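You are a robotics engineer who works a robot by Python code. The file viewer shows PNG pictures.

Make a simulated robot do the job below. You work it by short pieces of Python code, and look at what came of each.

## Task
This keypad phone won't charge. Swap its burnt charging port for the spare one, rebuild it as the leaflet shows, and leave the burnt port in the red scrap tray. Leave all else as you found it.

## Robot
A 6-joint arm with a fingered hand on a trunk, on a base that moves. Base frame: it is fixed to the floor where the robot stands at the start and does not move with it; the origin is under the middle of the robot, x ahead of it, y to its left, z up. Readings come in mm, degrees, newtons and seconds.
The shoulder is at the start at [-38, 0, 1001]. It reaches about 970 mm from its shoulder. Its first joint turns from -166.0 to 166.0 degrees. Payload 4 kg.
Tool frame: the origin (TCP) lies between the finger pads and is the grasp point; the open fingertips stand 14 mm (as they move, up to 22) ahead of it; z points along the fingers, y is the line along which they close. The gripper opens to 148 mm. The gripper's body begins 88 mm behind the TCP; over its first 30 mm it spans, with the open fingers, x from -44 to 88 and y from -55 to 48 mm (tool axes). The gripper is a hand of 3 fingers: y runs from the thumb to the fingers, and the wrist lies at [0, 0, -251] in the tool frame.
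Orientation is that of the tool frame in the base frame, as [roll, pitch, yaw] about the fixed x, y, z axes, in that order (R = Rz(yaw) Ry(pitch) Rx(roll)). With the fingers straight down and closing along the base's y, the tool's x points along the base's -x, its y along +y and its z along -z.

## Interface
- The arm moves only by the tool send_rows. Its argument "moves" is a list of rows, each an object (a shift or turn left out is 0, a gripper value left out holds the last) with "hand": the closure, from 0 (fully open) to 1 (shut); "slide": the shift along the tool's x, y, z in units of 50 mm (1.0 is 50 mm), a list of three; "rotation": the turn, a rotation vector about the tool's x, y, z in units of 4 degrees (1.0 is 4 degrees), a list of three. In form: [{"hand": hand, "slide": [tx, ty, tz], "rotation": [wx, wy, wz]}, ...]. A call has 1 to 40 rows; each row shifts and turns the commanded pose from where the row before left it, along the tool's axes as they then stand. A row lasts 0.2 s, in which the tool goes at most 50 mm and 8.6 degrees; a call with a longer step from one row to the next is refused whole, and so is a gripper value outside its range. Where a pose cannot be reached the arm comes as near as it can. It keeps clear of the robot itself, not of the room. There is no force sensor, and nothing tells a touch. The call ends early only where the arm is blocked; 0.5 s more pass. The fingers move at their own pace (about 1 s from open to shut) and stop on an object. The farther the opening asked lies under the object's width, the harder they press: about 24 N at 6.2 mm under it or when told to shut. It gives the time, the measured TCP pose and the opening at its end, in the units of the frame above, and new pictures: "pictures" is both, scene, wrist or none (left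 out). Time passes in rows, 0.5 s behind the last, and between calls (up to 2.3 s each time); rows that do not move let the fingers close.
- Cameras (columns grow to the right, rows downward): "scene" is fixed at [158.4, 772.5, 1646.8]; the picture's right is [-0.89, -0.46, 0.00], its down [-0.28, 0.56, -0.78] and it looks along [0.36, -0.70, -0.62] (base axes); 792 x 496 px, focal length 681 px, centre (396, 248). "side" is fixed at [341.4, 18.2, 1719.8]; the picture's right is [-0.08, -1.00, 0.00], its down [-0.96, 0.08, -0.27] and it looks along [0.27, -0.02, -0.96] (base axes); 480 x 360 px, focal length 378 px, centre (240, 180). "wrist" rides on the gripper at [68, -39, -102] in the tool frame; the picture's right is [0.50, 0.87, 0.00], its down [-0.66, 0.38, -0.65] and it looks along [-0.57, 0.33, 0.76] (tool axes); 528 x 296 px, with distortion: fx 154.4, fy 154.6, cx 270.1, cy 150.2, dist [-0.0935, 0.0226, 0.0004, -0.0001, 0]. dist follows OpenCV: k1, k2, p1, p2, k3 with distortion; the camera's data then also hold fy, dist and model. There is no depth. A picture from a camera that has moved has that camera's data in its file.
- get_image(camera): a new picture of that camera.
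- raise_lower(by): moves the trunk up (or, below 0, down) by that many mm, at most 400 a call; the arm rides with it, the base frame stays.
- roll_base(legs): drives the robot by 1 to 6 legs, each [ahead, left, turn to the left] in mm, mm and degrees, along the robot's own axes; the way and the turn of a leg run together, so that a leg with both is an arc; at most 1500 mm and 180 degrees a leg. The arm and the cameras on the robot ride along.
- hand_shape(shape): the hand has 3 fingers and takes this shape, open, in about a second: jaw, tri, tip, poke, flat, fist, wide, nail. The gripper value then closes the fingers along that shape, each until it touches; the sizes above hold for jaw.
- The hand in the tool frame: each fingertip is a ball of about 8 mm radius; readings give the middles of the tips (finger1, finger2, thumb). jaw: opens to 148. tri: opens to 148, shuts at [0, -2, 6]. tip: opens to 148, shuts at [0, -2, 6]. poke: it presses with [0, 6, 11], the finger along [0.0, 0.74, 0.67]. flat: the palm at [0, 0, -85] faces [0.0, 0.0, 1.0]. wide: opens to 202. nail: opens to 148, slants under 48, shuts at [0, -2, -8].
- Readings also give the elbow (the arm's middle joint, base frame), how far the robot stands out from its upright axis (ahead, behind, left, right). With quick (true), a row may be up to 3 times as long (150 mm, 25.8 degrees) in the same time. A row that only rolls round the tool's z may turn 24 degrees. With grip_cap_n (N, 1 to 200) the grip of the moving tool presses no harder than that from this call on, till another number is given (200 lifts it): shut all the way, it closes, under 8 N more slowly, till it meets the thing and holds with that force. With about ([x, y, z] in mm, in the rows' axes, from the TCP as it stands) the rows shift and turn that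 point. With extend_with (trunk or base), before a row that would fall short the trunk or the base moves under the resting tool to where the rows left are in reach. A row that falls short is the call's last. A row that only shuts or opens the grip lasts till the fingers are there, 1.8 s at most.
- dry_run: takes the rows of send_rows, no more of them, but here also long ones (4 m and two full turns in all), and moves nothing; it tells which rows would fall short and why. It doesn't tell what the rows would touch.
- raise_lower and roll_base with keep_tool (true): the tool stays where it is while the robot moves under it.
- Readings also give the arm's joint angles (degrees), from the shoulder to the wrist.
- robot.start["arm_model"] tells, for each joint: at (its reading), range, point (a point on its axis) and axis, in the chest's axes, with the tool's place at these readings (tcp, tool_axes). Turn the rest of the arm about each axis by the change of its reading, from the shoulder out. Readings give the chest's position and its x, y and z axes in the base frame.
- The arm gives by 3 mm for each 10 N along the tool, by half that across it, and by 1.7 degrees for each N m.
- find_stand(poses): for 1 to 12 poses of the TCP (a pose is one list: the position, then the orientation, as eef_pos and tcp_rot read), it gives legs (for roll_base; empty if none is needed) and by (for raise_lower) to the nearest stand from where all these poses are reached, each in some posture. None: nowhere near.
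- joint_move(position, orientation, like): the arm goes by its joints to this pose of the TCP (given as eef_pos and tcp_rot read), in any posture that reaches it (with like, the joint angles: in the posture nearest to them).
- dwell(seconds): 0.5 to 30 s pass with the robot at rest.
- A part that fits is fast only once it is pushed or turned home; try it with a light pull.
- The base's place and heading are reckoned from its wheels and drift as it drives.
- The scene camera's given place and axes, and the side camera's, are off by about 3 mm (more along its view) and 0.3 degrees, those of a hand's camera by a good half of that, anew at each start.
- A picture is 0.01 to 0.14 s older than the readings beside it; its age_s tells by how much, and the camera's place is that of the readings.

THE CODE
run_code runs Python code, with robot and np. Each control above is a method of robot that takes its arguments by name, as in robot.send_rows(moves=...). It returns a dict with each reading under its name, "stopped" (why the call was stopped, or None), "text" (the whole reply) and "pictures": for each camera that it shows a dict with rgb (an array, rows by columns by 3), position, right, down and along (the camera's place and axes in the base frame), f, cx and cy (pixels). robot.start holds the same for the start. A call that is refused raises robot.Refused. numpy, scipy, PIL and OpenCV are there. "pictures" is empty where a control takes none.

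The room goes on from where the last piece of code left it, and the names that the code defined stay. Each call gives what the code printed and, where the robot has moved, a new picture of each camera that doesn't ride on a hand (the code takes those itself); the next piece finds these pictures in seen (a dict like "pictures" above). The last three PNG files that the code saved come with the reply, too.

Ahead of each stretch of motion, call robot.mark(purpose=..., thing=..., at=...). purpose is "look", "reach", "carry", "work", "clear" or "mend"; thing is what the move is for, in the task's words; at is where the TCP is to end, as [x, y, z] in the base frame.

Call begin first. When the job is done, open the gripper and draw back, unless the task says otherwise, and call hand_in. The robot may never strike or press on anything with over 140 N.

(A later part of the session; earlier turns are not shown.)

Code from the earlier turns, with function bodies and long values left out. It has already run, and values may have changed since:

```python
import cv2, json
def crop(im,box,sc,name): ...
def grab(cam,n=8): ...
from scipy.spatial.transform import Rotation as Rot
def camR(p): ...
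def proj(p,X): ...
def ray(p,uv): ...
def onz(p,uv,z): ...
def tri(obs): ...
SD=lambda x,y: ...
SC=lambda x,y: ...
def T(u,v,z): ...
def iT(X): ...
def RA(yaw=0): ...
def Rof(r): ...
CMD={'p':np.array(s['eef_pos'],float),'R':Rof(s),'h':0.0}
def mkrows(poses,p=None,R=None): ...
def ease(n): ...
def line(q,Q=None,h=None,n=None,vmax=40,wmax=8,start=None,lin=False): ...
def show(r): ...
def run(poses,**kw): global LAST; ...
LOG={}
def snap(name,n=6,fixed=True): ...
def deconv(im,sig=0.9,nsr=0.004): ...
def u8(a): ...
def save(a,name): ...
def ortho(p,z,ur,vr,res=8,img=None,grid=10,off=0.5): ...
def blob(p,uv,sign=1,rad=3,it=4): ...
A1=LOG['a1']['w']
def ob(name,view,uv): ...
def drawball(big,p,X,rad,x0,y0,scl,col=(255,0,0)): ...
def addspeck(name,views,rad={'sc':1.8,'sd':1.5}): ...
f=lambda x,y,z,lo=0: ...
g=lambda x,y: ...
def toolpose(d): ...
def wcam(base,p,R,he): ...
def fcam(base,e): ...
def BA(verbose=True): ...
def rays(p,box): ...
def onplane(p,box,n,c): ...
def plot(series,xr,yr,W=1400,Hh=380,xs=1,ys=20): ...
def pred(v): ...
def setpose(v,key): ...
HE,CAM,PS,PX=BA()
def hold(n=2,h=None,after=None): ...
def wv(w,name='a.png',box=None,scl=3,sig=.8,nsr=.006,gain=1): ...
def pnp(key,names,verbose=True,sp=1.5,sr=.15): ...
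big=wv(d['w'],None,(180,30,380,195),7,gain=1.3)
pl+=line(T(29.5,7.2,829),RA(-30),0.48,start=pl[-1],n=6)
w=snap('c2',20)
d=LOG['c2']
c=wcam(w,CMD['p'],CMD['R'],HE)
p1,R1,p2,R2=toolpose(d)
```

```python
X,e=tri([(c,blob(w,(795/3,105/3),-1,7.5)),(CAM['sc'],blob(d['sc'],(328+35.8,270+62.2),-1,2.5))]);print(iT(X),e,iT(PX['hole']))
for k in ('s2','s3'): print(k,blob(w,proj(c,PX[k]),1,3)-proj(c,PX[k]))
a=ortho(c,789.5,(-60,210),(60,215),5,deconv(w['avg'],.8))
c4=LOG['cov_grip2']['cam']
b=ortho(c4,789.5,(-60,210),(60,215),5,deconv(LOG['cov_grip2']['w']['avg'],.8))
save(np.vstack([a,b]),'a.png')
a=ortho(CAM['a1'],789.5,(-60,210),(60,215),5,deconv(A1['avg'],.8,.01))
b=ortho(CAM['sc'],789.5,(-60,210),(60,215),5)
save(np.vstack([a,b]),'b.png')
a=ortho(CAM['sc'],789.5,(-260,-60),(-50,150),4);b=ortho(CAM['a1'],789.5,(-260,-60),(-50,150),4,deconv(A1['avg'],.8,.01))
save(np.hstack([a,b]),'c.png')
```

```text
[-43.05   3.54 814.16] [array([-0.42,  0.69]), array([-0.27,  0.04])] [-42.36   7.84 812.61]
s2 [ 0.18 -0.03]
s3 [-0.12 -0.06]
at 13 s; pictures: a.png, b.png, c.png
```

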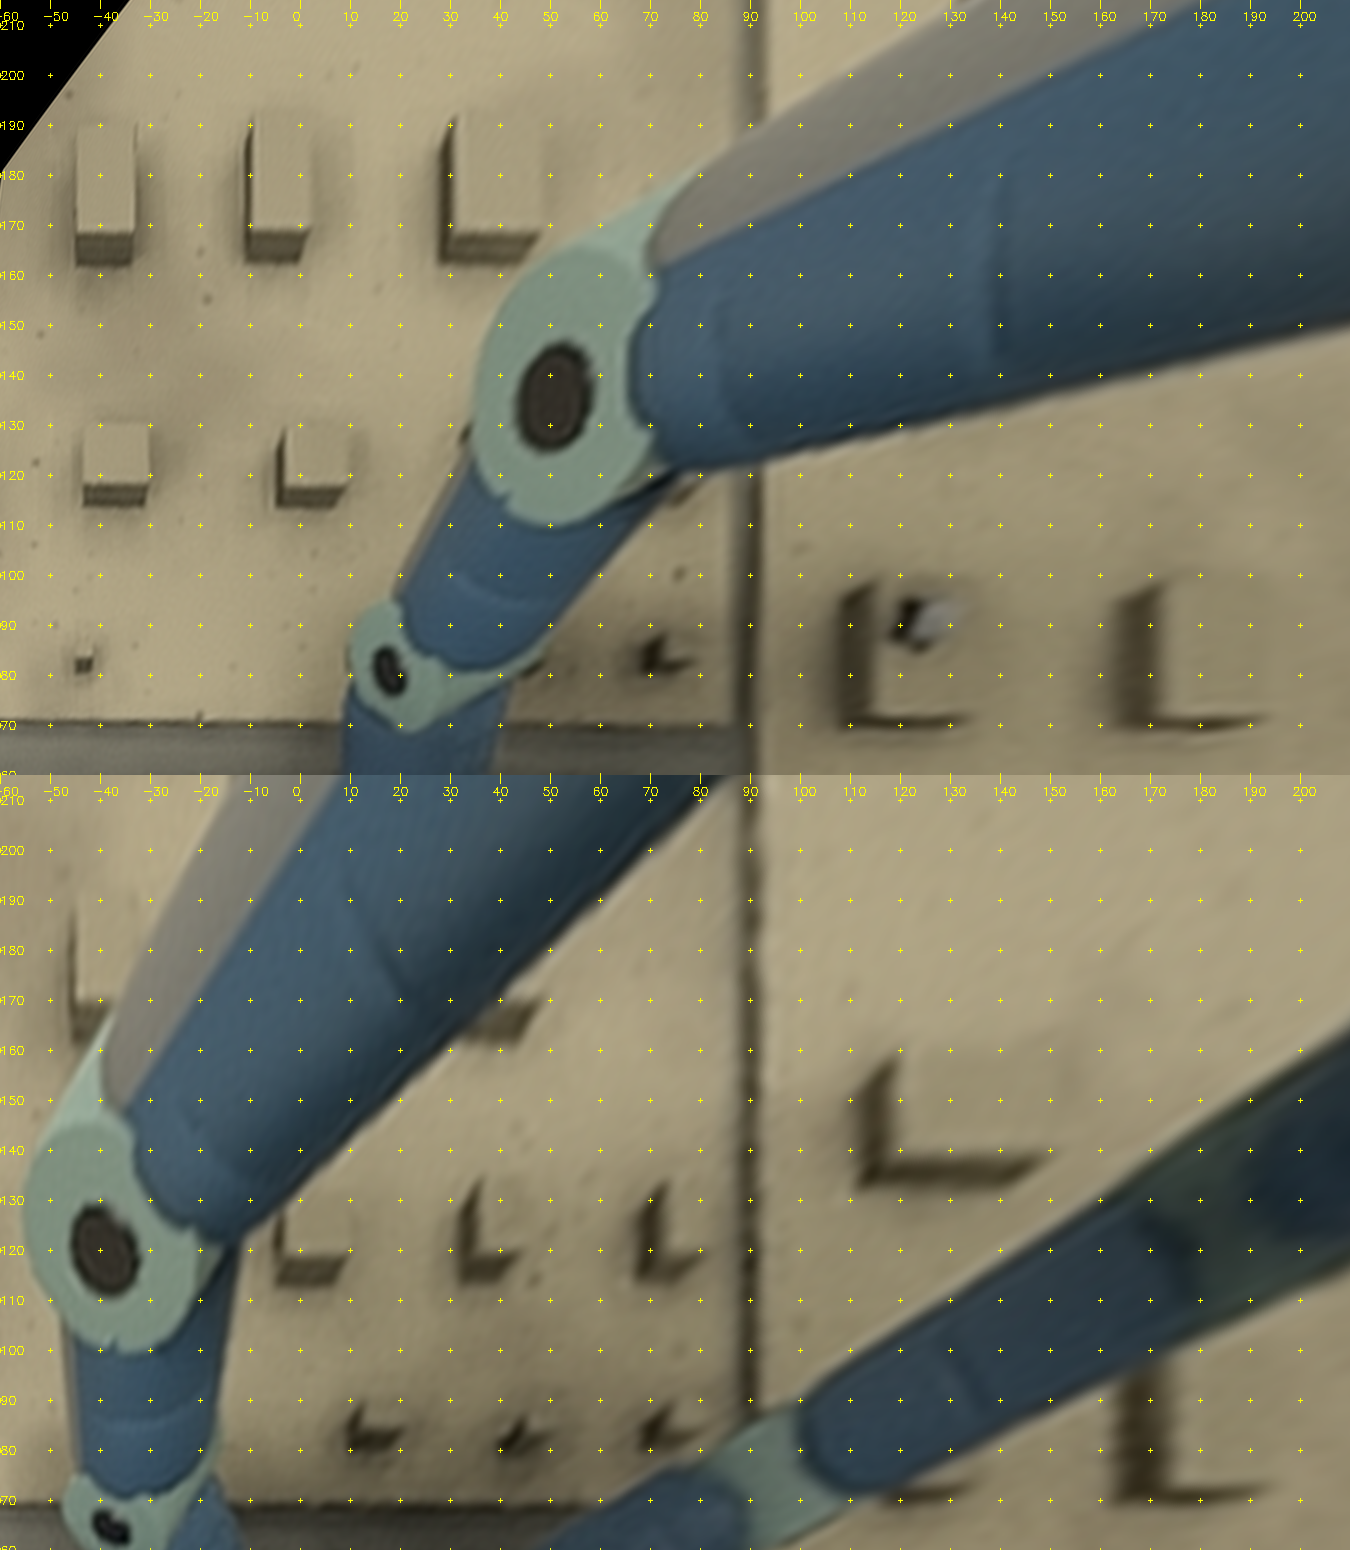

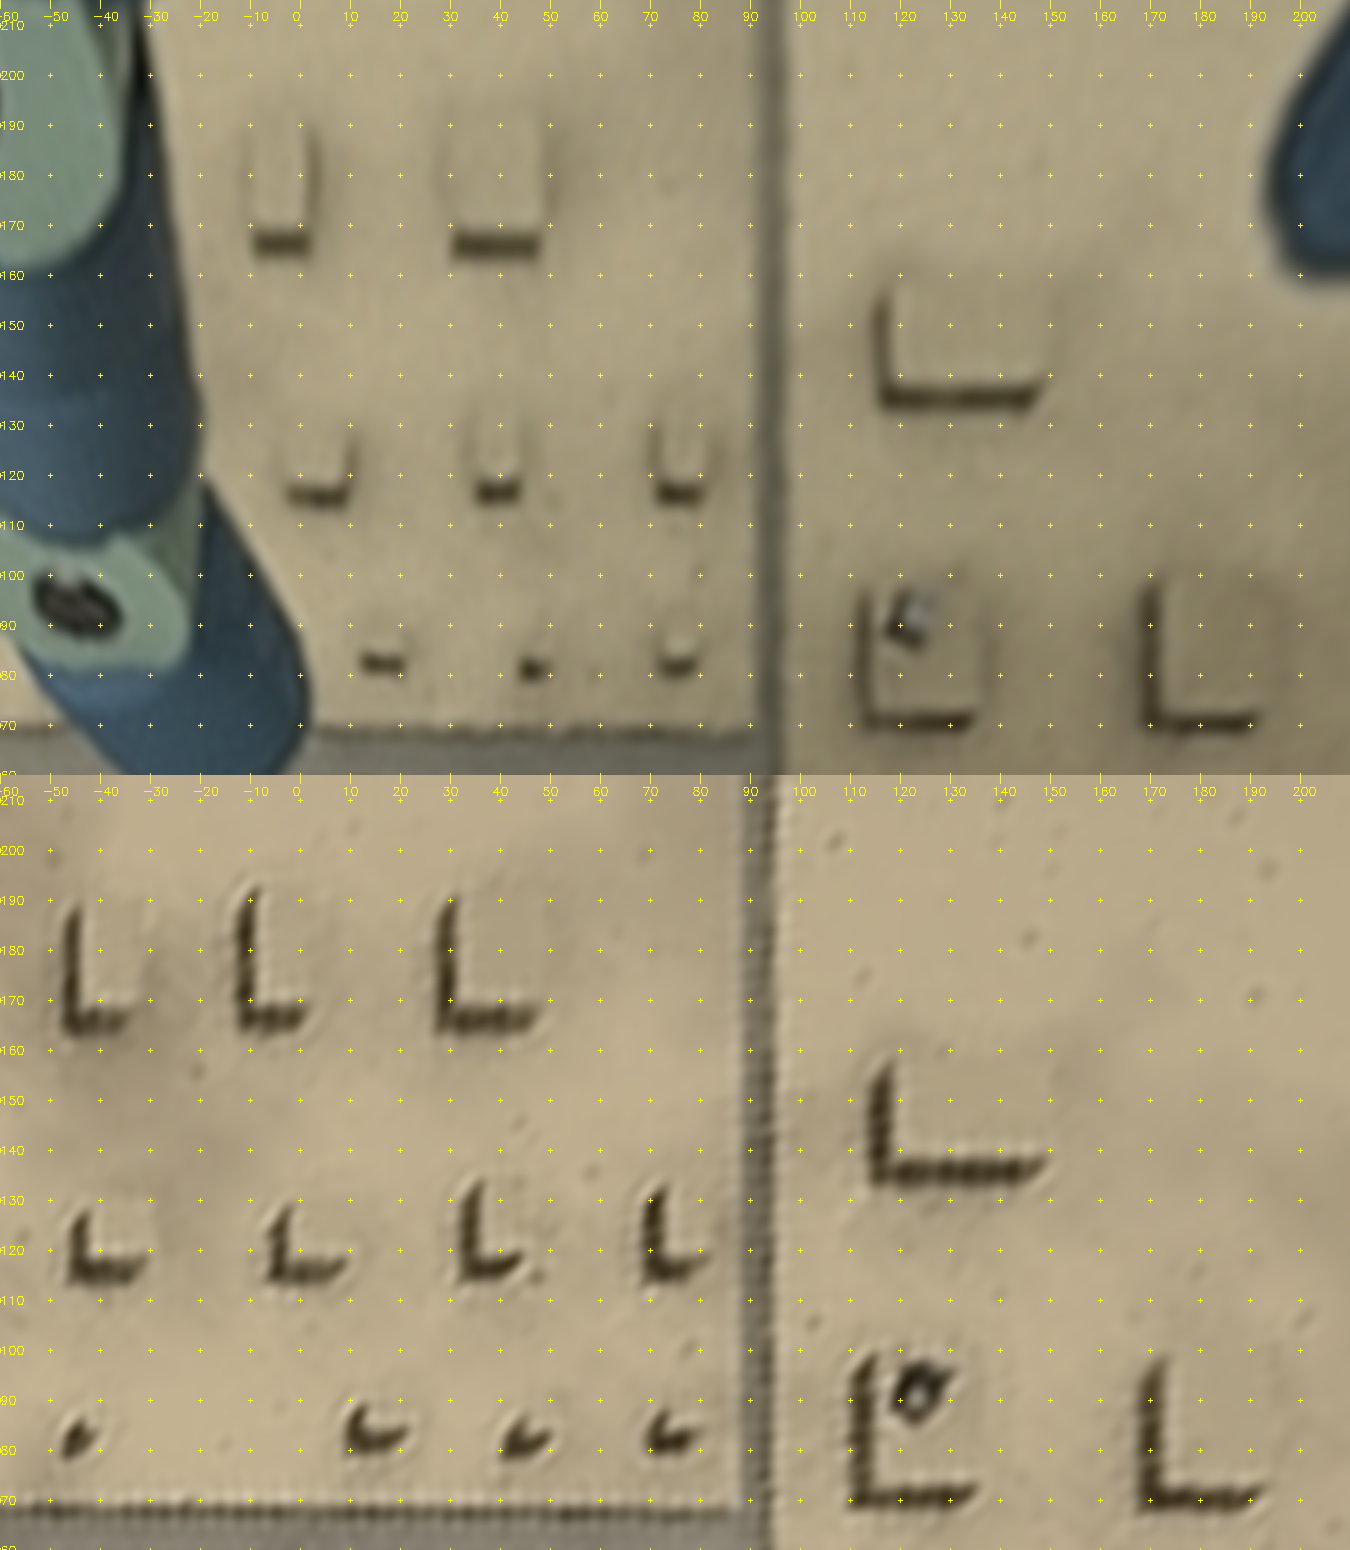

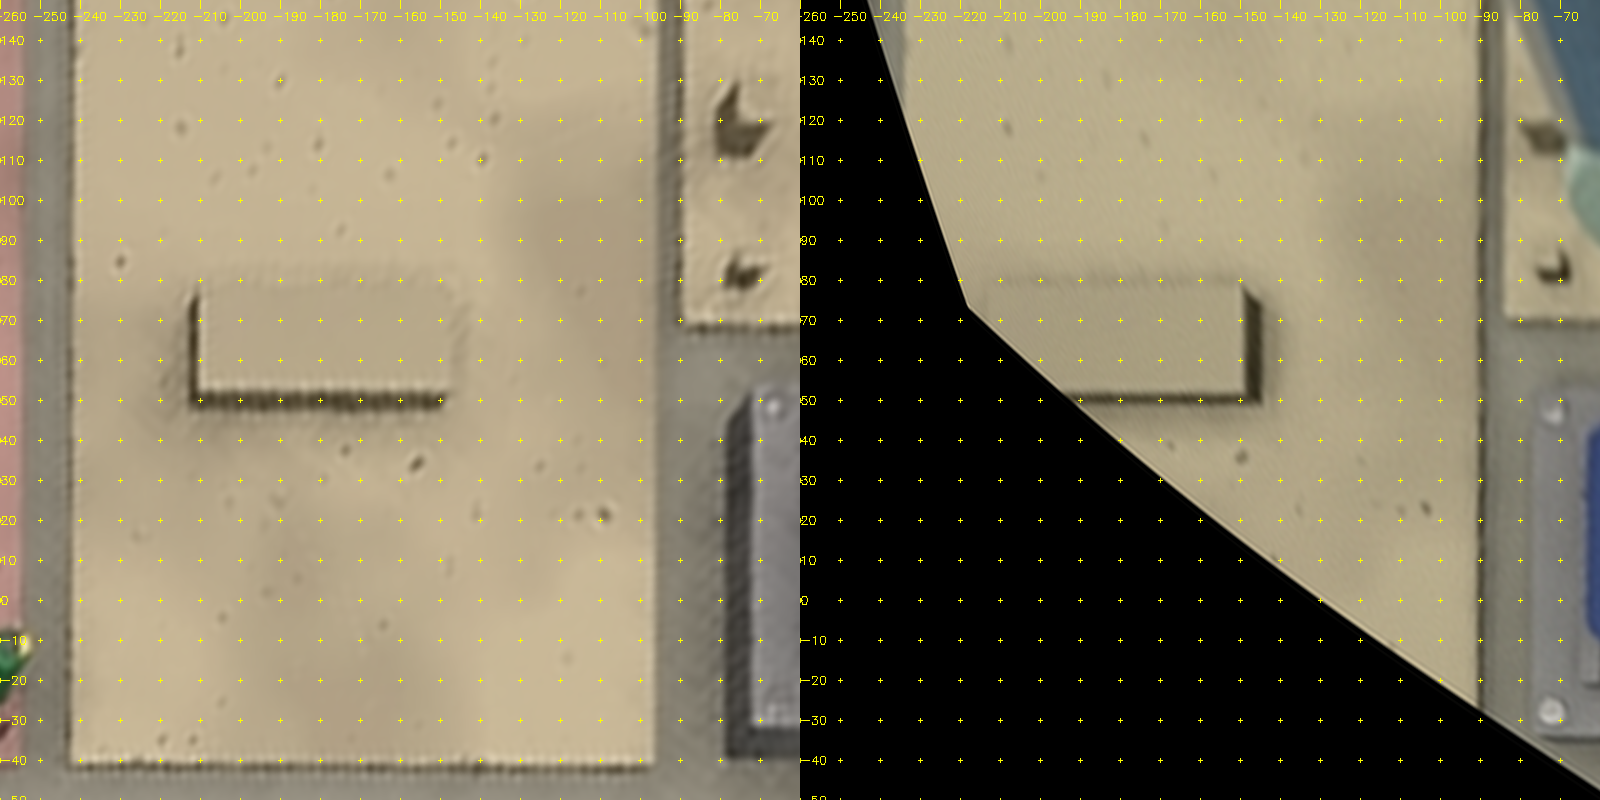

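```python
robot.mark(purpose='reach',thing='back cover of the phone',at=[float(x) for x in T(29,6.2,815)])
pl=line(T(29,6.2,815),RA(-29.2),0.48,n=3); r=run(pl+hold(1,after=pl)+hold(1,1.0,after=pl)+hold(2,after=pl),grip_cap_n=6)
w=snap('cov_g3',20);d=LOG['cov_g3'];c=wcam(w,CMD['p'],CMD['R'],HE);d['cam']=c
def tipview(key,box=(180,0,360,190),scl=6,gain=1.2,name='a.png'):
    d=LOG[key];p,R=d['cmd']['p'],d['cmd']['R'];c=wcam(d['w'],p,R,HE)
    big=wv(d['w'],None,box,scl,gain=gain)
    for tip in d['r']['fingertips']: drawball(big,c,p+R@np.array(tip),8,box[0],box[1],scl)
    if name: save(big,name)
    return big
tipview('cov_g3'); crop(d['sc']['rgb'],(328,270,436,370),10,'c.png')
print([iT(CMD['p']+CMD['R']@np.array(t)) for t in r['fingertips']])
```

```text
t 15.9 T [ 29.05   7.53 814.6 ] err [ 0.05  1.33 -0.4 ] rot err [0.1  0.17 0.1 ] w 54.9 tips [[31.2, 19.3, 5.6], [-31.1, 18.2, 5.3], [0.4, -34.2, 5.2]] stop None
[array([ 11.18,  38.27, 809.4 ]), array([ 65.03,   6.91, 809.7 ]), array([ 11.97, -23.46, 809.8 ])]
at 16 s; pictures: scene, side, a.png, c.png
```

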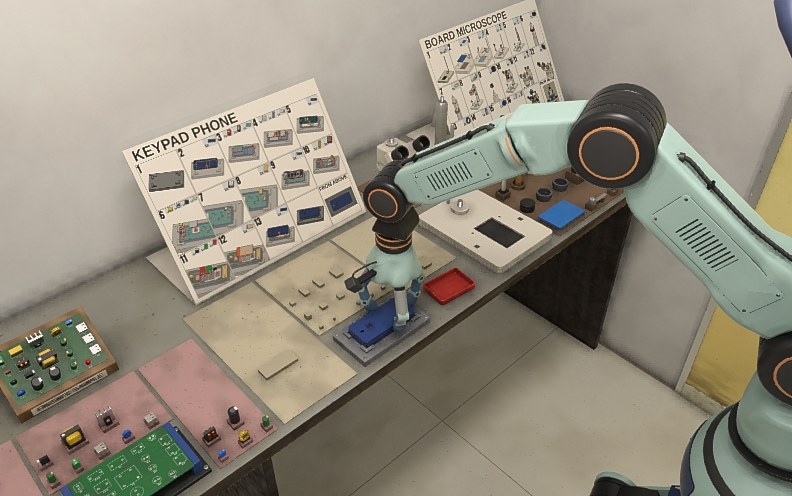

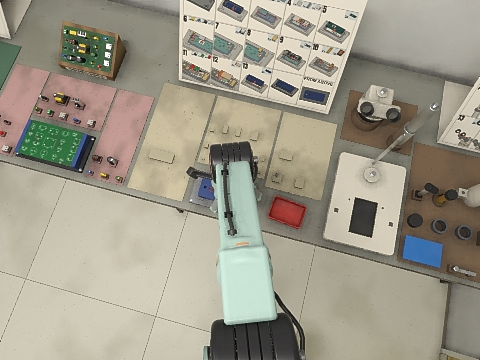

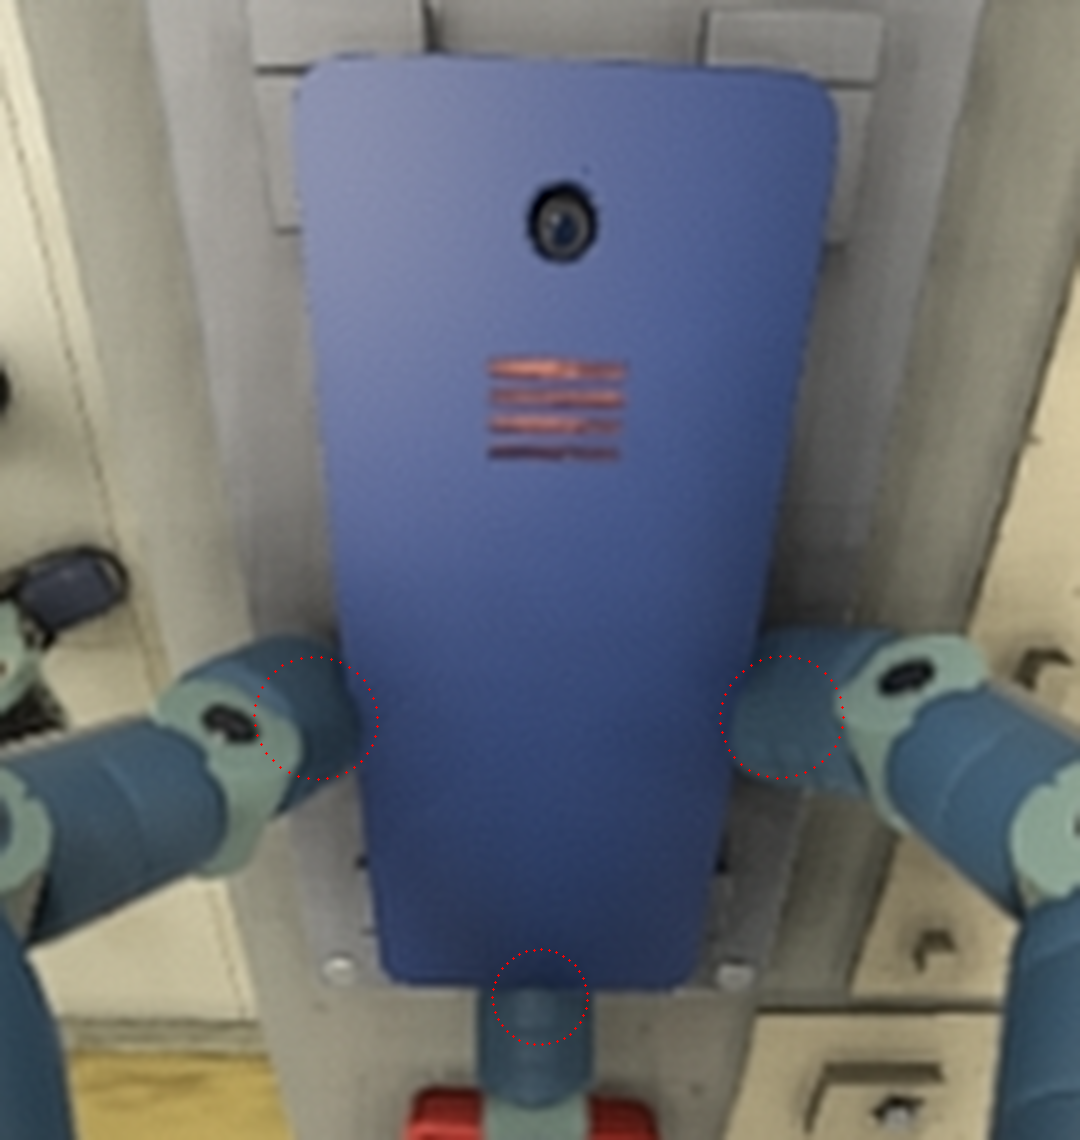

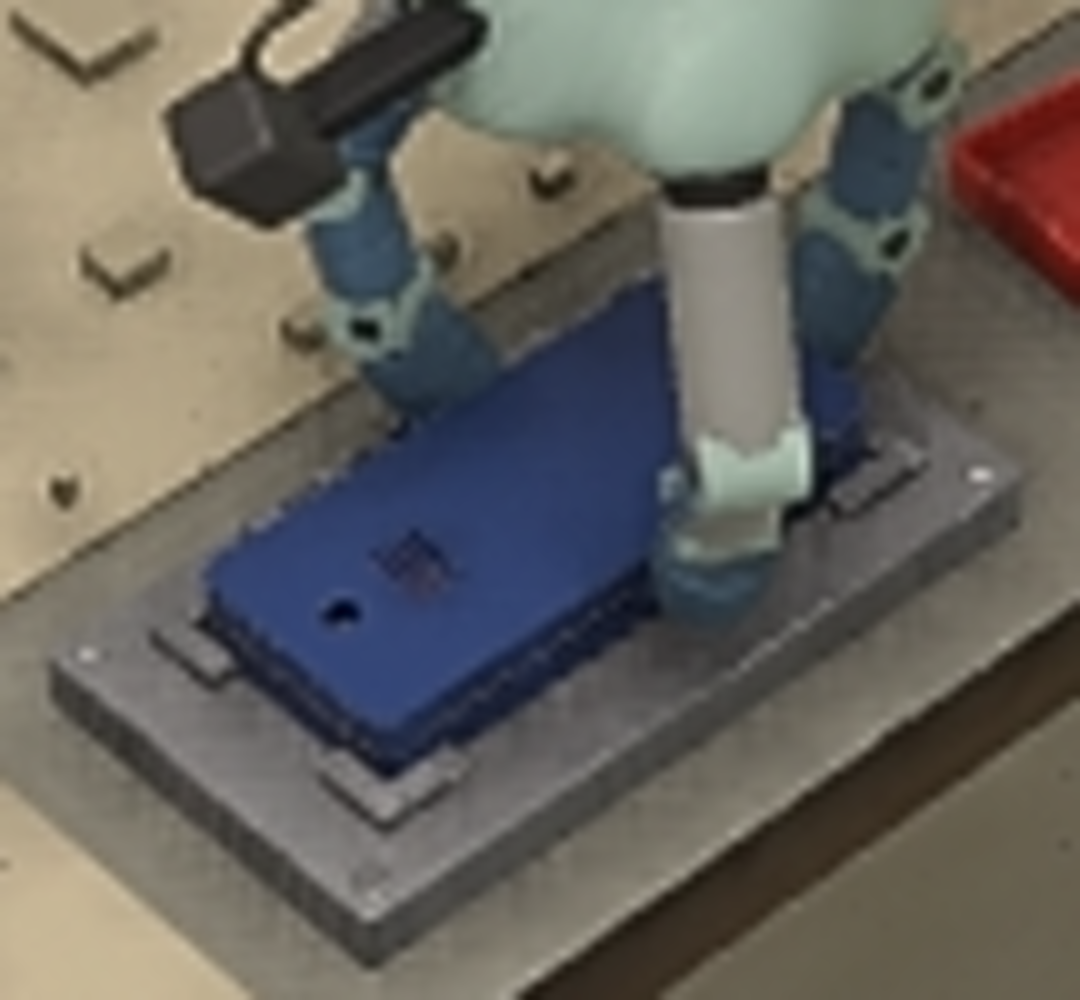

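```python
robot.mark(purpose='carry',thing='back cover of the phone',at=[float(x) for x in T(29,6.2,832)])
pl=[(T(29,6.2,z),RA(-29.2),None) for z in (816,817.5,819.5,822,826,830,832)]; r=run(pl+hold(1,after=pl))
w=snap('cov_up2',16);d=LOG['cov_up2']
tipview('cov_up2'); crop(d['sc']['rgb'],(328,260,436,370),10,'c.png')
```

```text
t 17.6 T [ 28.73   6.04 832.9 ] err [-0.27 -0.16  0.9 ] rot err [0.05 0.09 0.1 ] w 54.1 tips [[32.4, 17.6, 5.4], [-30.3, 18.2, 6.0], [0.4, -34.2, 5.2]] stop None
at 18 s; pictures: scene, side, a.png, c.png
```

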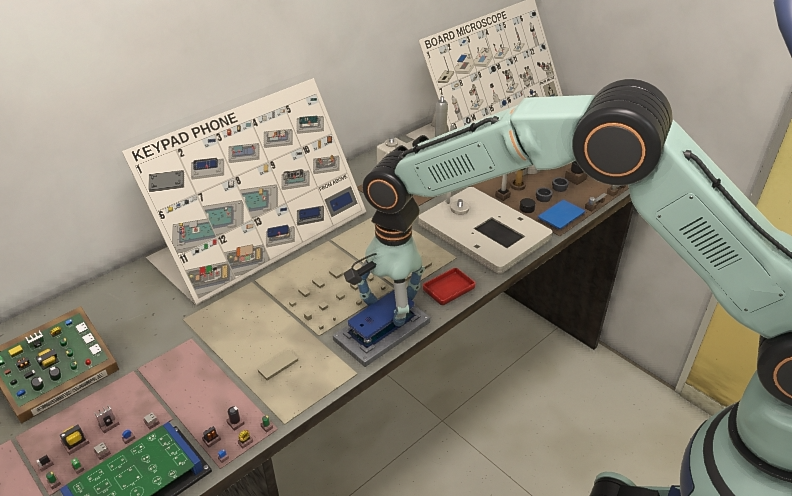

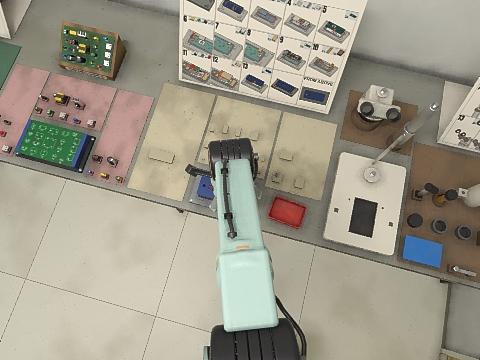

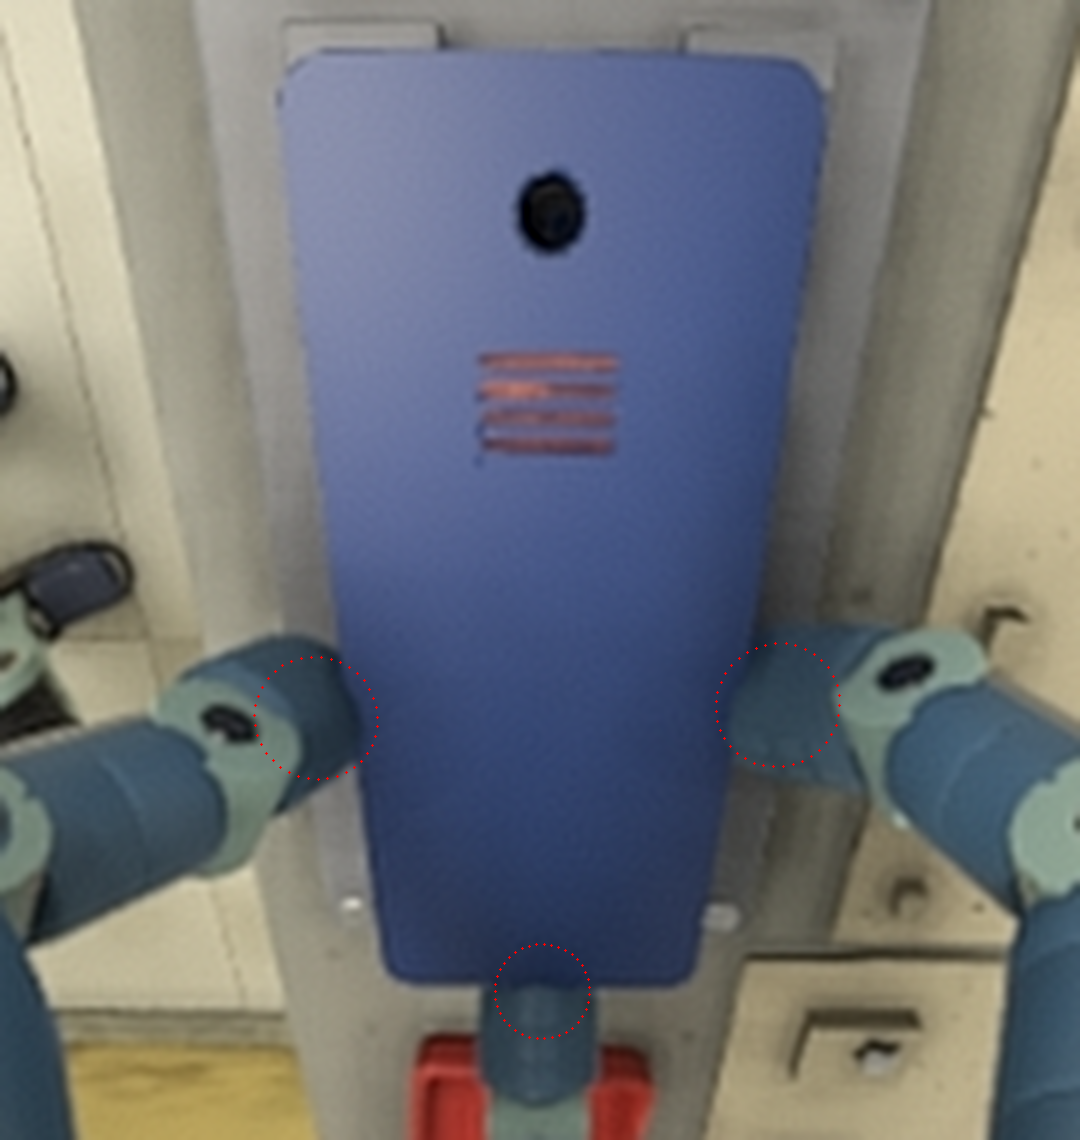

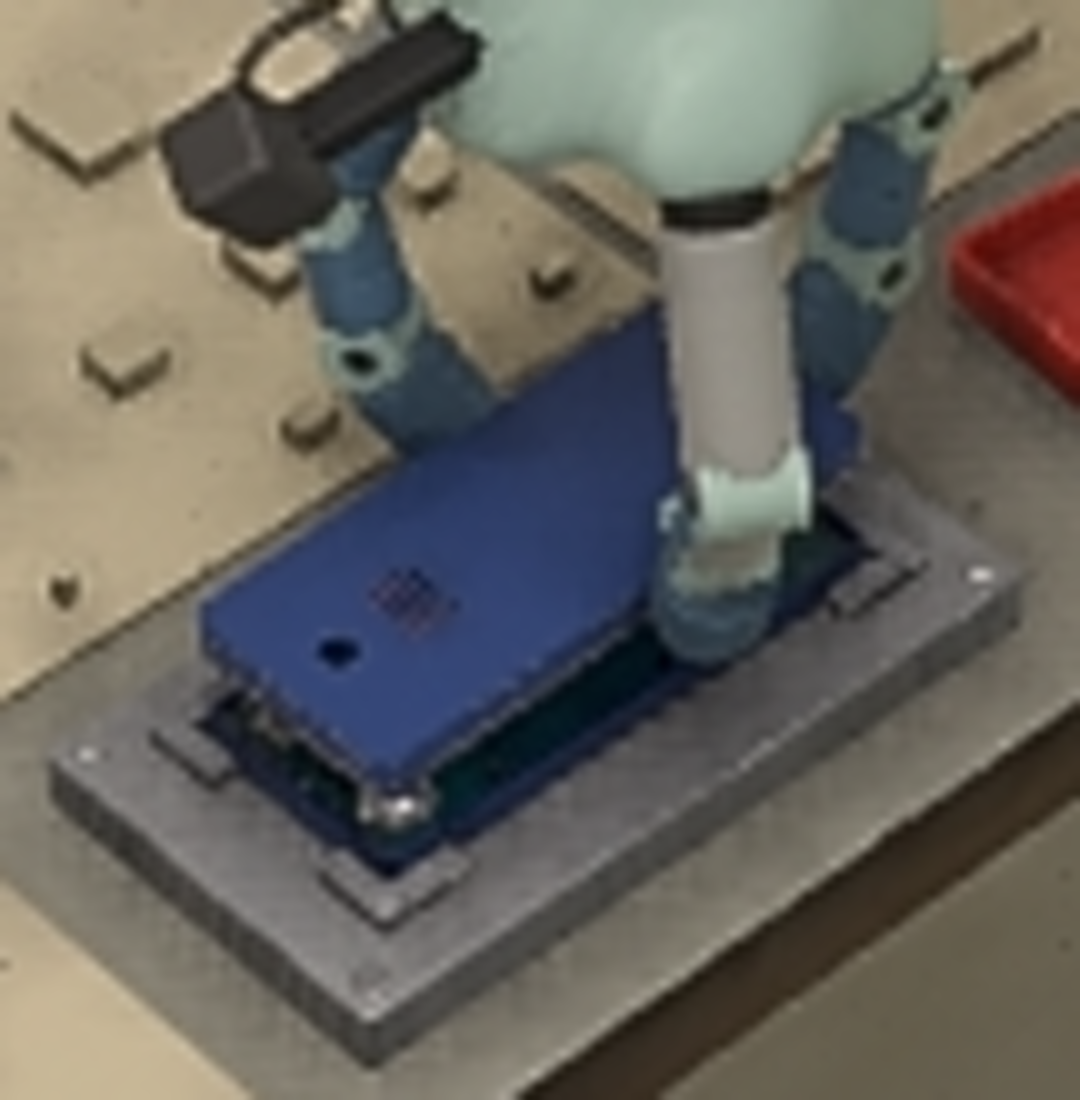

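```python
p=grab('scene',20);cs=fcam(p,np.zeros(6));cs=dict(CAM['sc']);cs['avg']=p['avg']
for z in (804,808,812,816,820): print(z,iT(onz(cs,(368.2,340.6),z)))
g=lambda a:255*(np.clip(a,0,255)/255)**0.65
save(cv2.resize(g(p['avg'][305:360,340:420]),None,fx=18,fy=18,interpolation=cv2.INTER_CUBIC),'a.png')
# the leaflet's step 6 from the wrist picture a1 and from the scene
wv(A1,'b.png',(400,170,528,250),11,nsr=.01)
p=grab('side',10);save(cv2.resize(g(p['avg'][165:215,185:235]),None,fx=18,fy=18,interpolation=cv2.INTER_CUBIC),'c.png')
```

```text
804 [-43.96  -8.79 804.  ]
808 [-46.39 -11.71 808.  ]
812 [-48.81 -14.63 812.  ]
816 [-51.24 -17.54 816.  ]
820 [-53.67 -20.46 820.  ]
at 18 s; pictures: a.png, b.png, c.png
```

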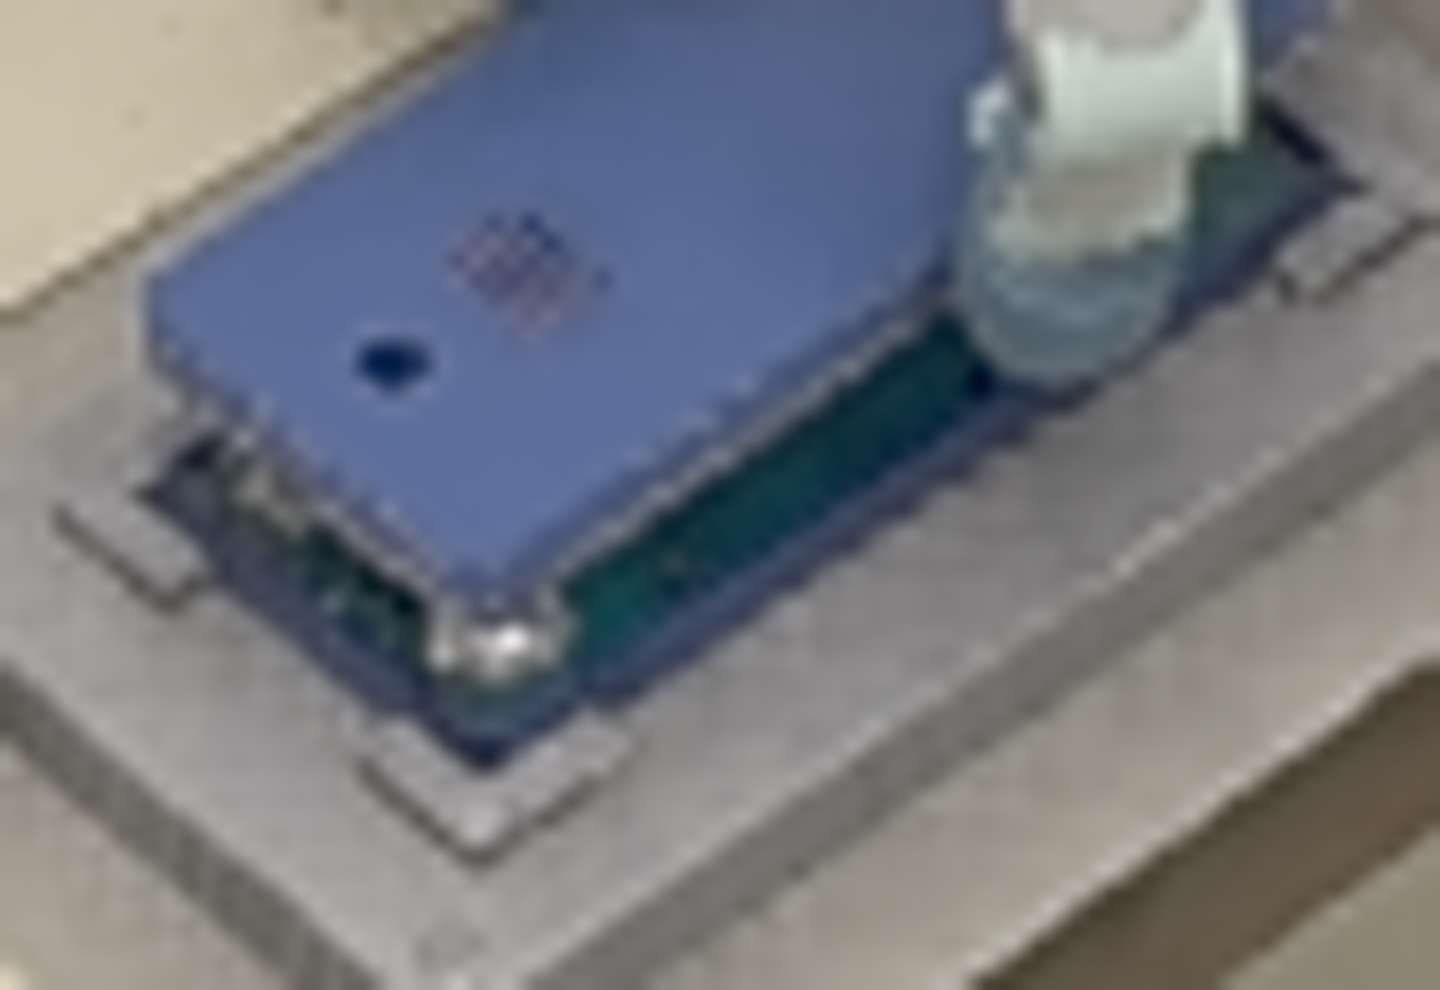

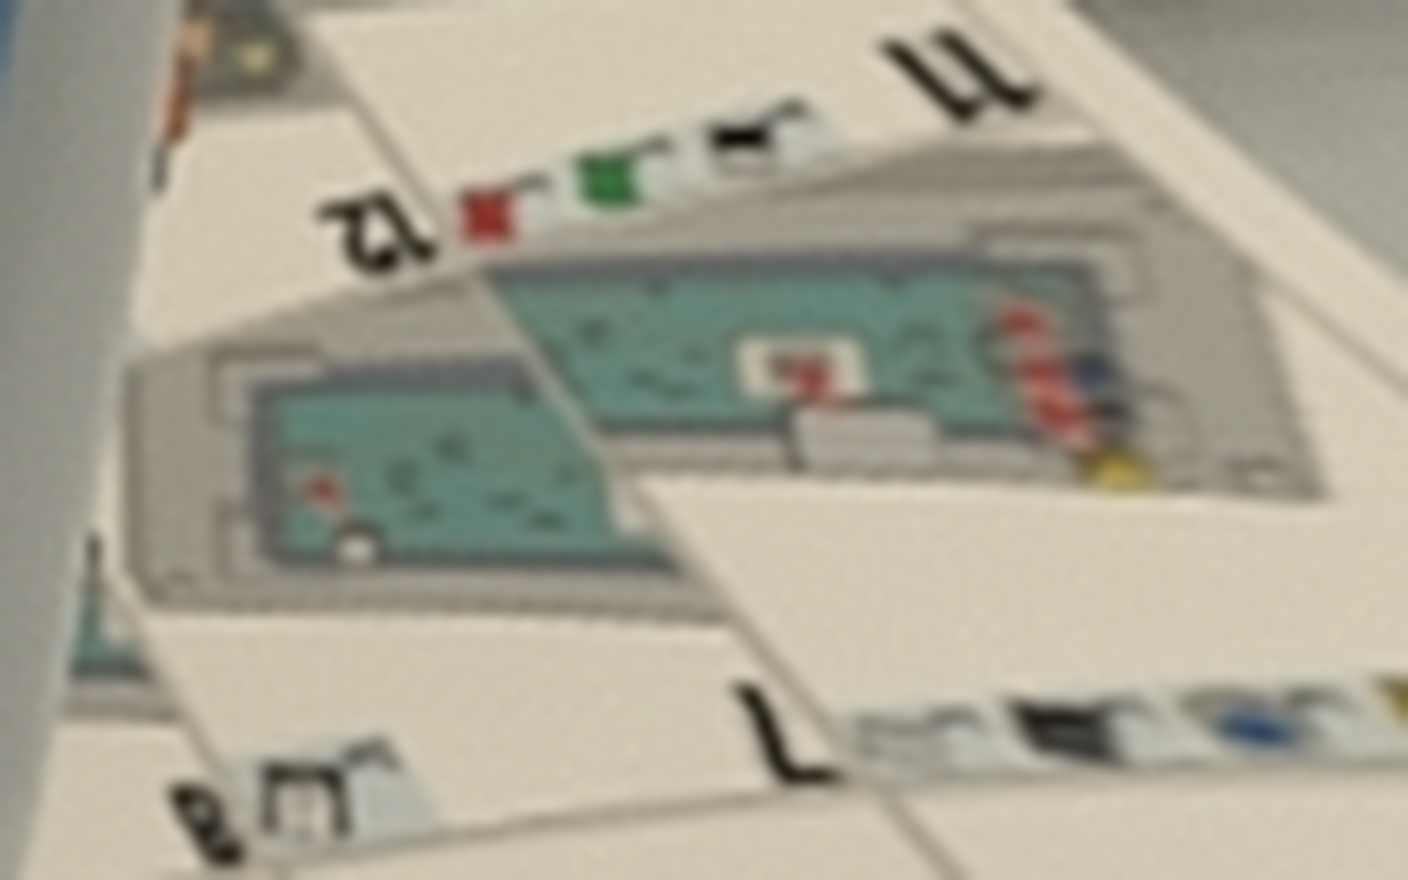

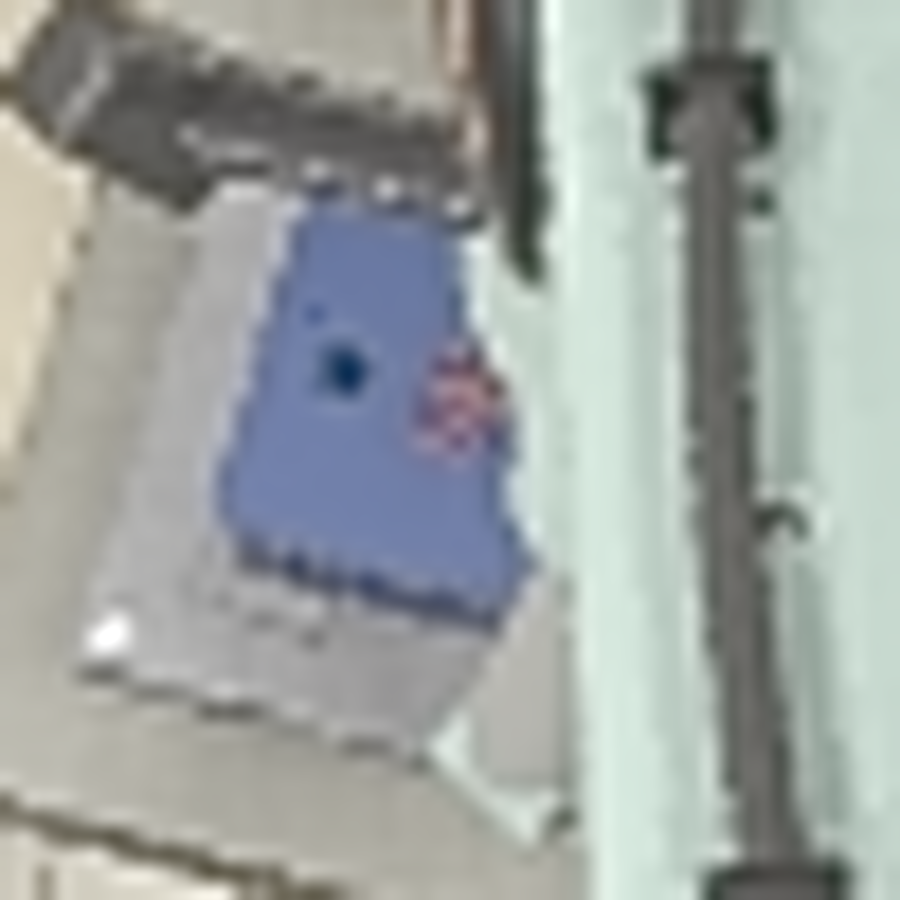

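```python
from scipy.interpolate import CubicSpline, PchipInterpolator
def spline(wps,n,start=None):
    # wps: list of (u,v,z,yaw[,h]); smooth path through them from the commanded pose, eased in time
    p,R,h=start if start is not None else (CMD['p'],CMD['R'],CMD['h'])
    y0=Rot.from_matrix(R@RA(0).T).as_rotvec(degrees=True)[2]
    useh=len(wps[0])>4
    A=np.array([list(iT(p))+[y0]+([h] if useh else [])]+[list(x) for x in wps],float)
    dd=np.sqrt((np.diff(A[:,:3],axis=0)**2).sum(1)+(np.diff(A[:,3])*3)**2)**0.75; sgm=np.r_[0,np.cumsum(dd)]/dd.sum()
    B=PchipInterpolator(sgm,A)(ease(n))
    return [(T(*b[:3]),RA(b[3]),float(np.clip(b[4],0,1)) if useh else None) for b in B]
def mark(purpose,thing,u,v,z): robot.mark(purpose=purpose,thing=thing,at=[round(float(x),1) for x in T(u,v,z)])
mark('carry','back cover with frame',-153,65.5,798)
pl=spline([(10,11,842,-29.4),(-130,58,832,-30),(-153,65.5,805,-30)],14)
r=run(pl+hold(1,after=pl))
w=snap('cov_set0',16);d=LOG['cov_set0']
wv(w,'a.png'); crop(d['sc']['rgb'],(230,290,436,400),7,'c.png')
```

```text
t 20.3 T [-139.38   59.27  827.6 ] err [13.62 -6.23 22.6 ] rot err [-0.09  0.05 -0.2 ] w 54.6 tips [[32.4, 17.6, 5.4], [-30.3, 18.2, 6.0], [-0.1, -34.5, 6.7]] stop None
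at 20 s; pictures: scene, side, a.png, c.png
```

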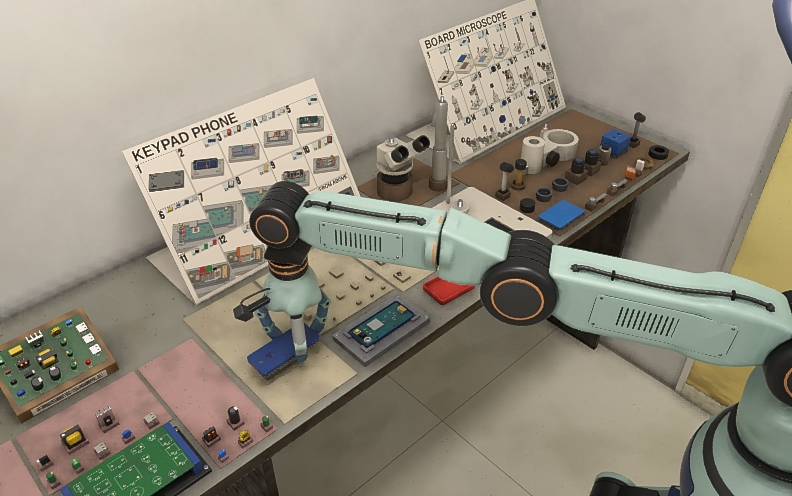

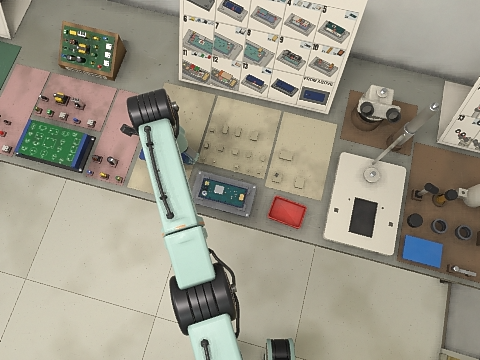

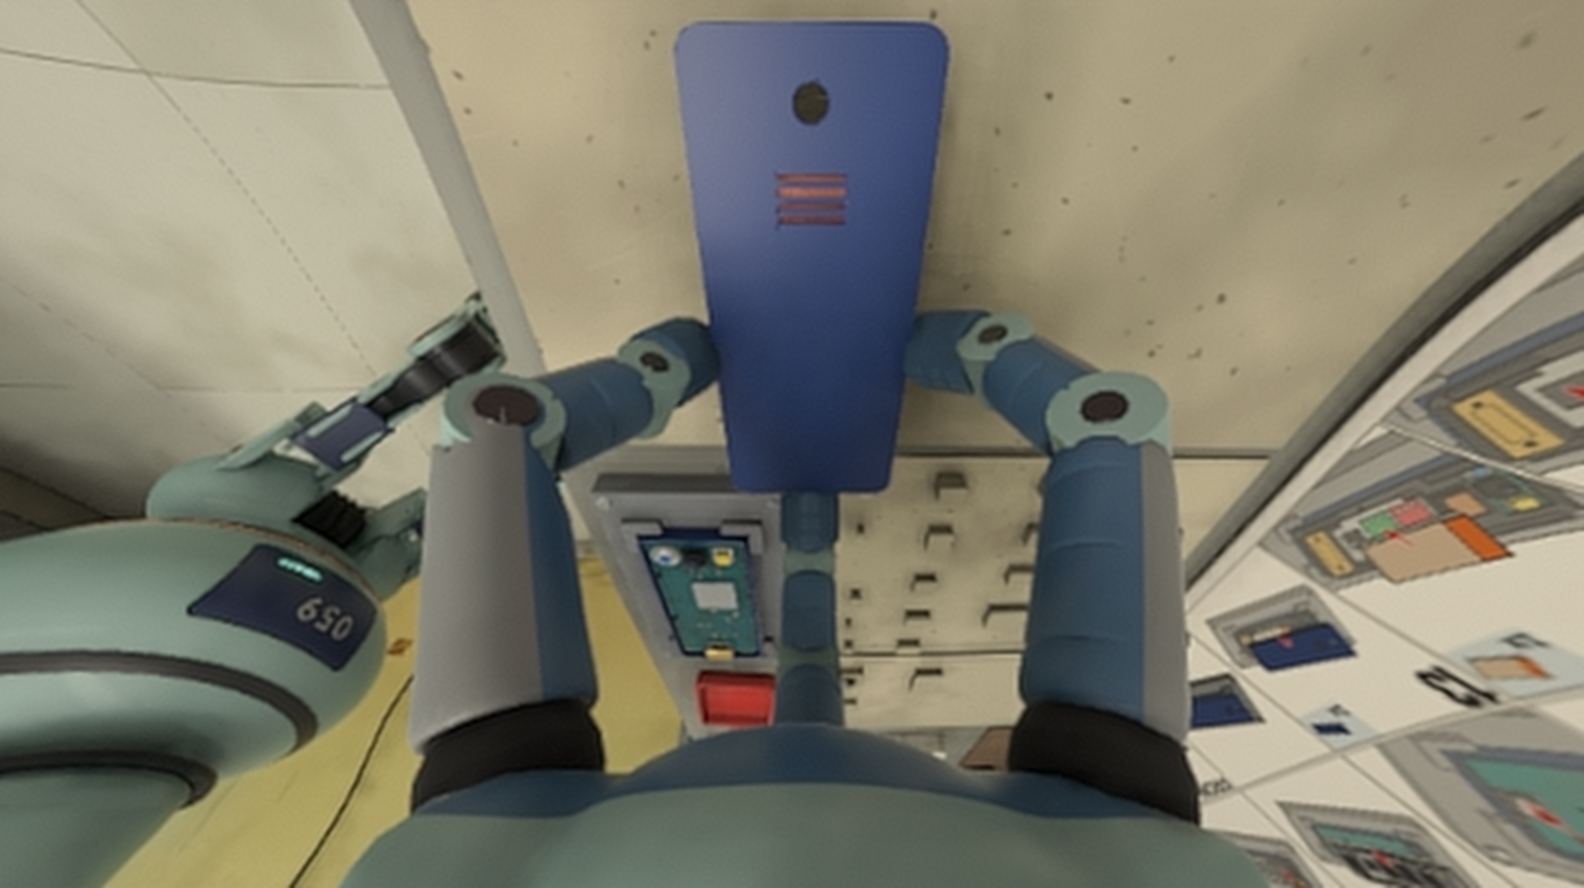

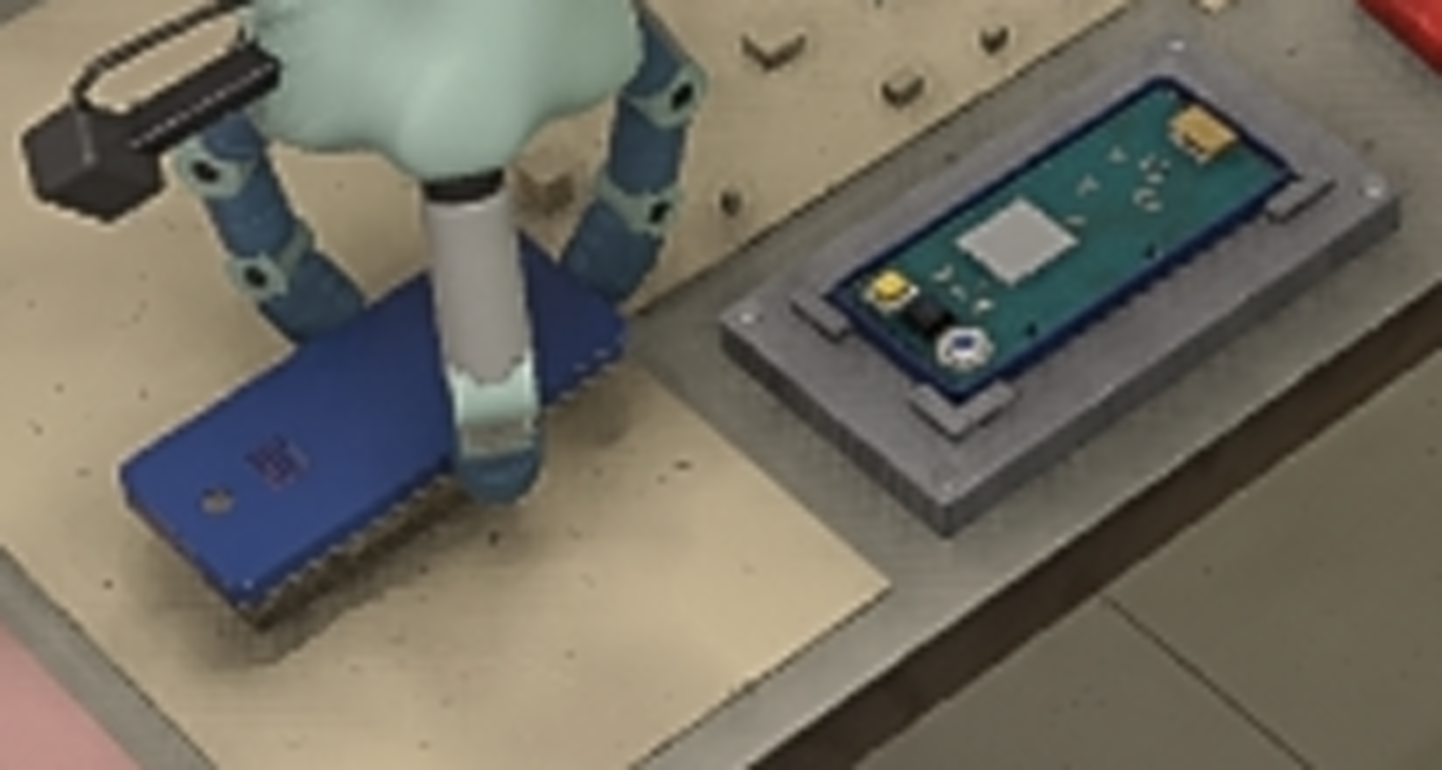

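```python
print(r['text']); print([k for k in r])
for i,(q,Q,h) in enumerate(pl): print(i,iT(q))
print(iT(toolpose(d)[2]))
```

```text
clock: 20.3
eef_pos: [665.4, 153.1, 827.6]
tcp_rot: [-179.9, 0.0, 40.3]
grip_width: 54.6
shape: jaw
fingertips: [[32.4, 17.6, 5.4], [-30.3, 18.2, 6.0], [-0.1, -34.5, 6.7]]
joint angles: [-12.7, 67.5, 0.0, 10.8, -2.5, 90.7, 62.1]
elbow: [329.4, 78.5, 1035.0]
out of reach, approached as far as the arm can: row 11 (row 11: the arm is stretched; short by 7.0 mm and 0.0 degrees)
joints allow a turn about the tool's z of: [110.0, -230.0]
trunk travel left (down, up): [-150.0, 167.0]
robot x, y, heading: [0.6, 2.8, -0.3]
stands out: [739.0, 316.0, 348.0, 260.0]
chest position: [-67.0, 0.8, 1004.8]
chest axes: [[0.9805, 0.0, -0.1966], [0.0, 1.0, 0.0001], [0.1966, -0.0001, 0.9805]]
['stopped', 'text', 'clock', 'eef_pos', 'tcp_rot', 'grip_width', 'shape', 'fingertips', 'joint angles', 'elbow', 'out of reach, approached as far as the arm can', "joints allow a turn about the tool's z of", 'trunk travel left (down, up)', 'robot x, y, heading', 'stands out', 'chest position', 'chest axes', 'pictures']
0 [ 27.64   6.5  833.06]
1 [ 23.46   7.49 836.36]
2 [ 15.99   9.4  840.81]
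3 [  3.82  12.75 841.97]
4 [-15.53  18.78 841.57]
5 [-41.32  27.37 840.59]
6 [-70.3   37.36 838.96]
7 [-97.93  46.99 836.69]
8 [-119.93   54.61  833.94]
9 [-134.05   59.33  830.36]
10 [-143.21   62.33  821.68]
11 [-148.96   64.2   812.71]
12 [-152.04   65.19  806.91]
13 [-153.    65.5  805. ]
[-139.35   58.93  826.37]
at 20 s; pictures: none, as the robot has not moved
```

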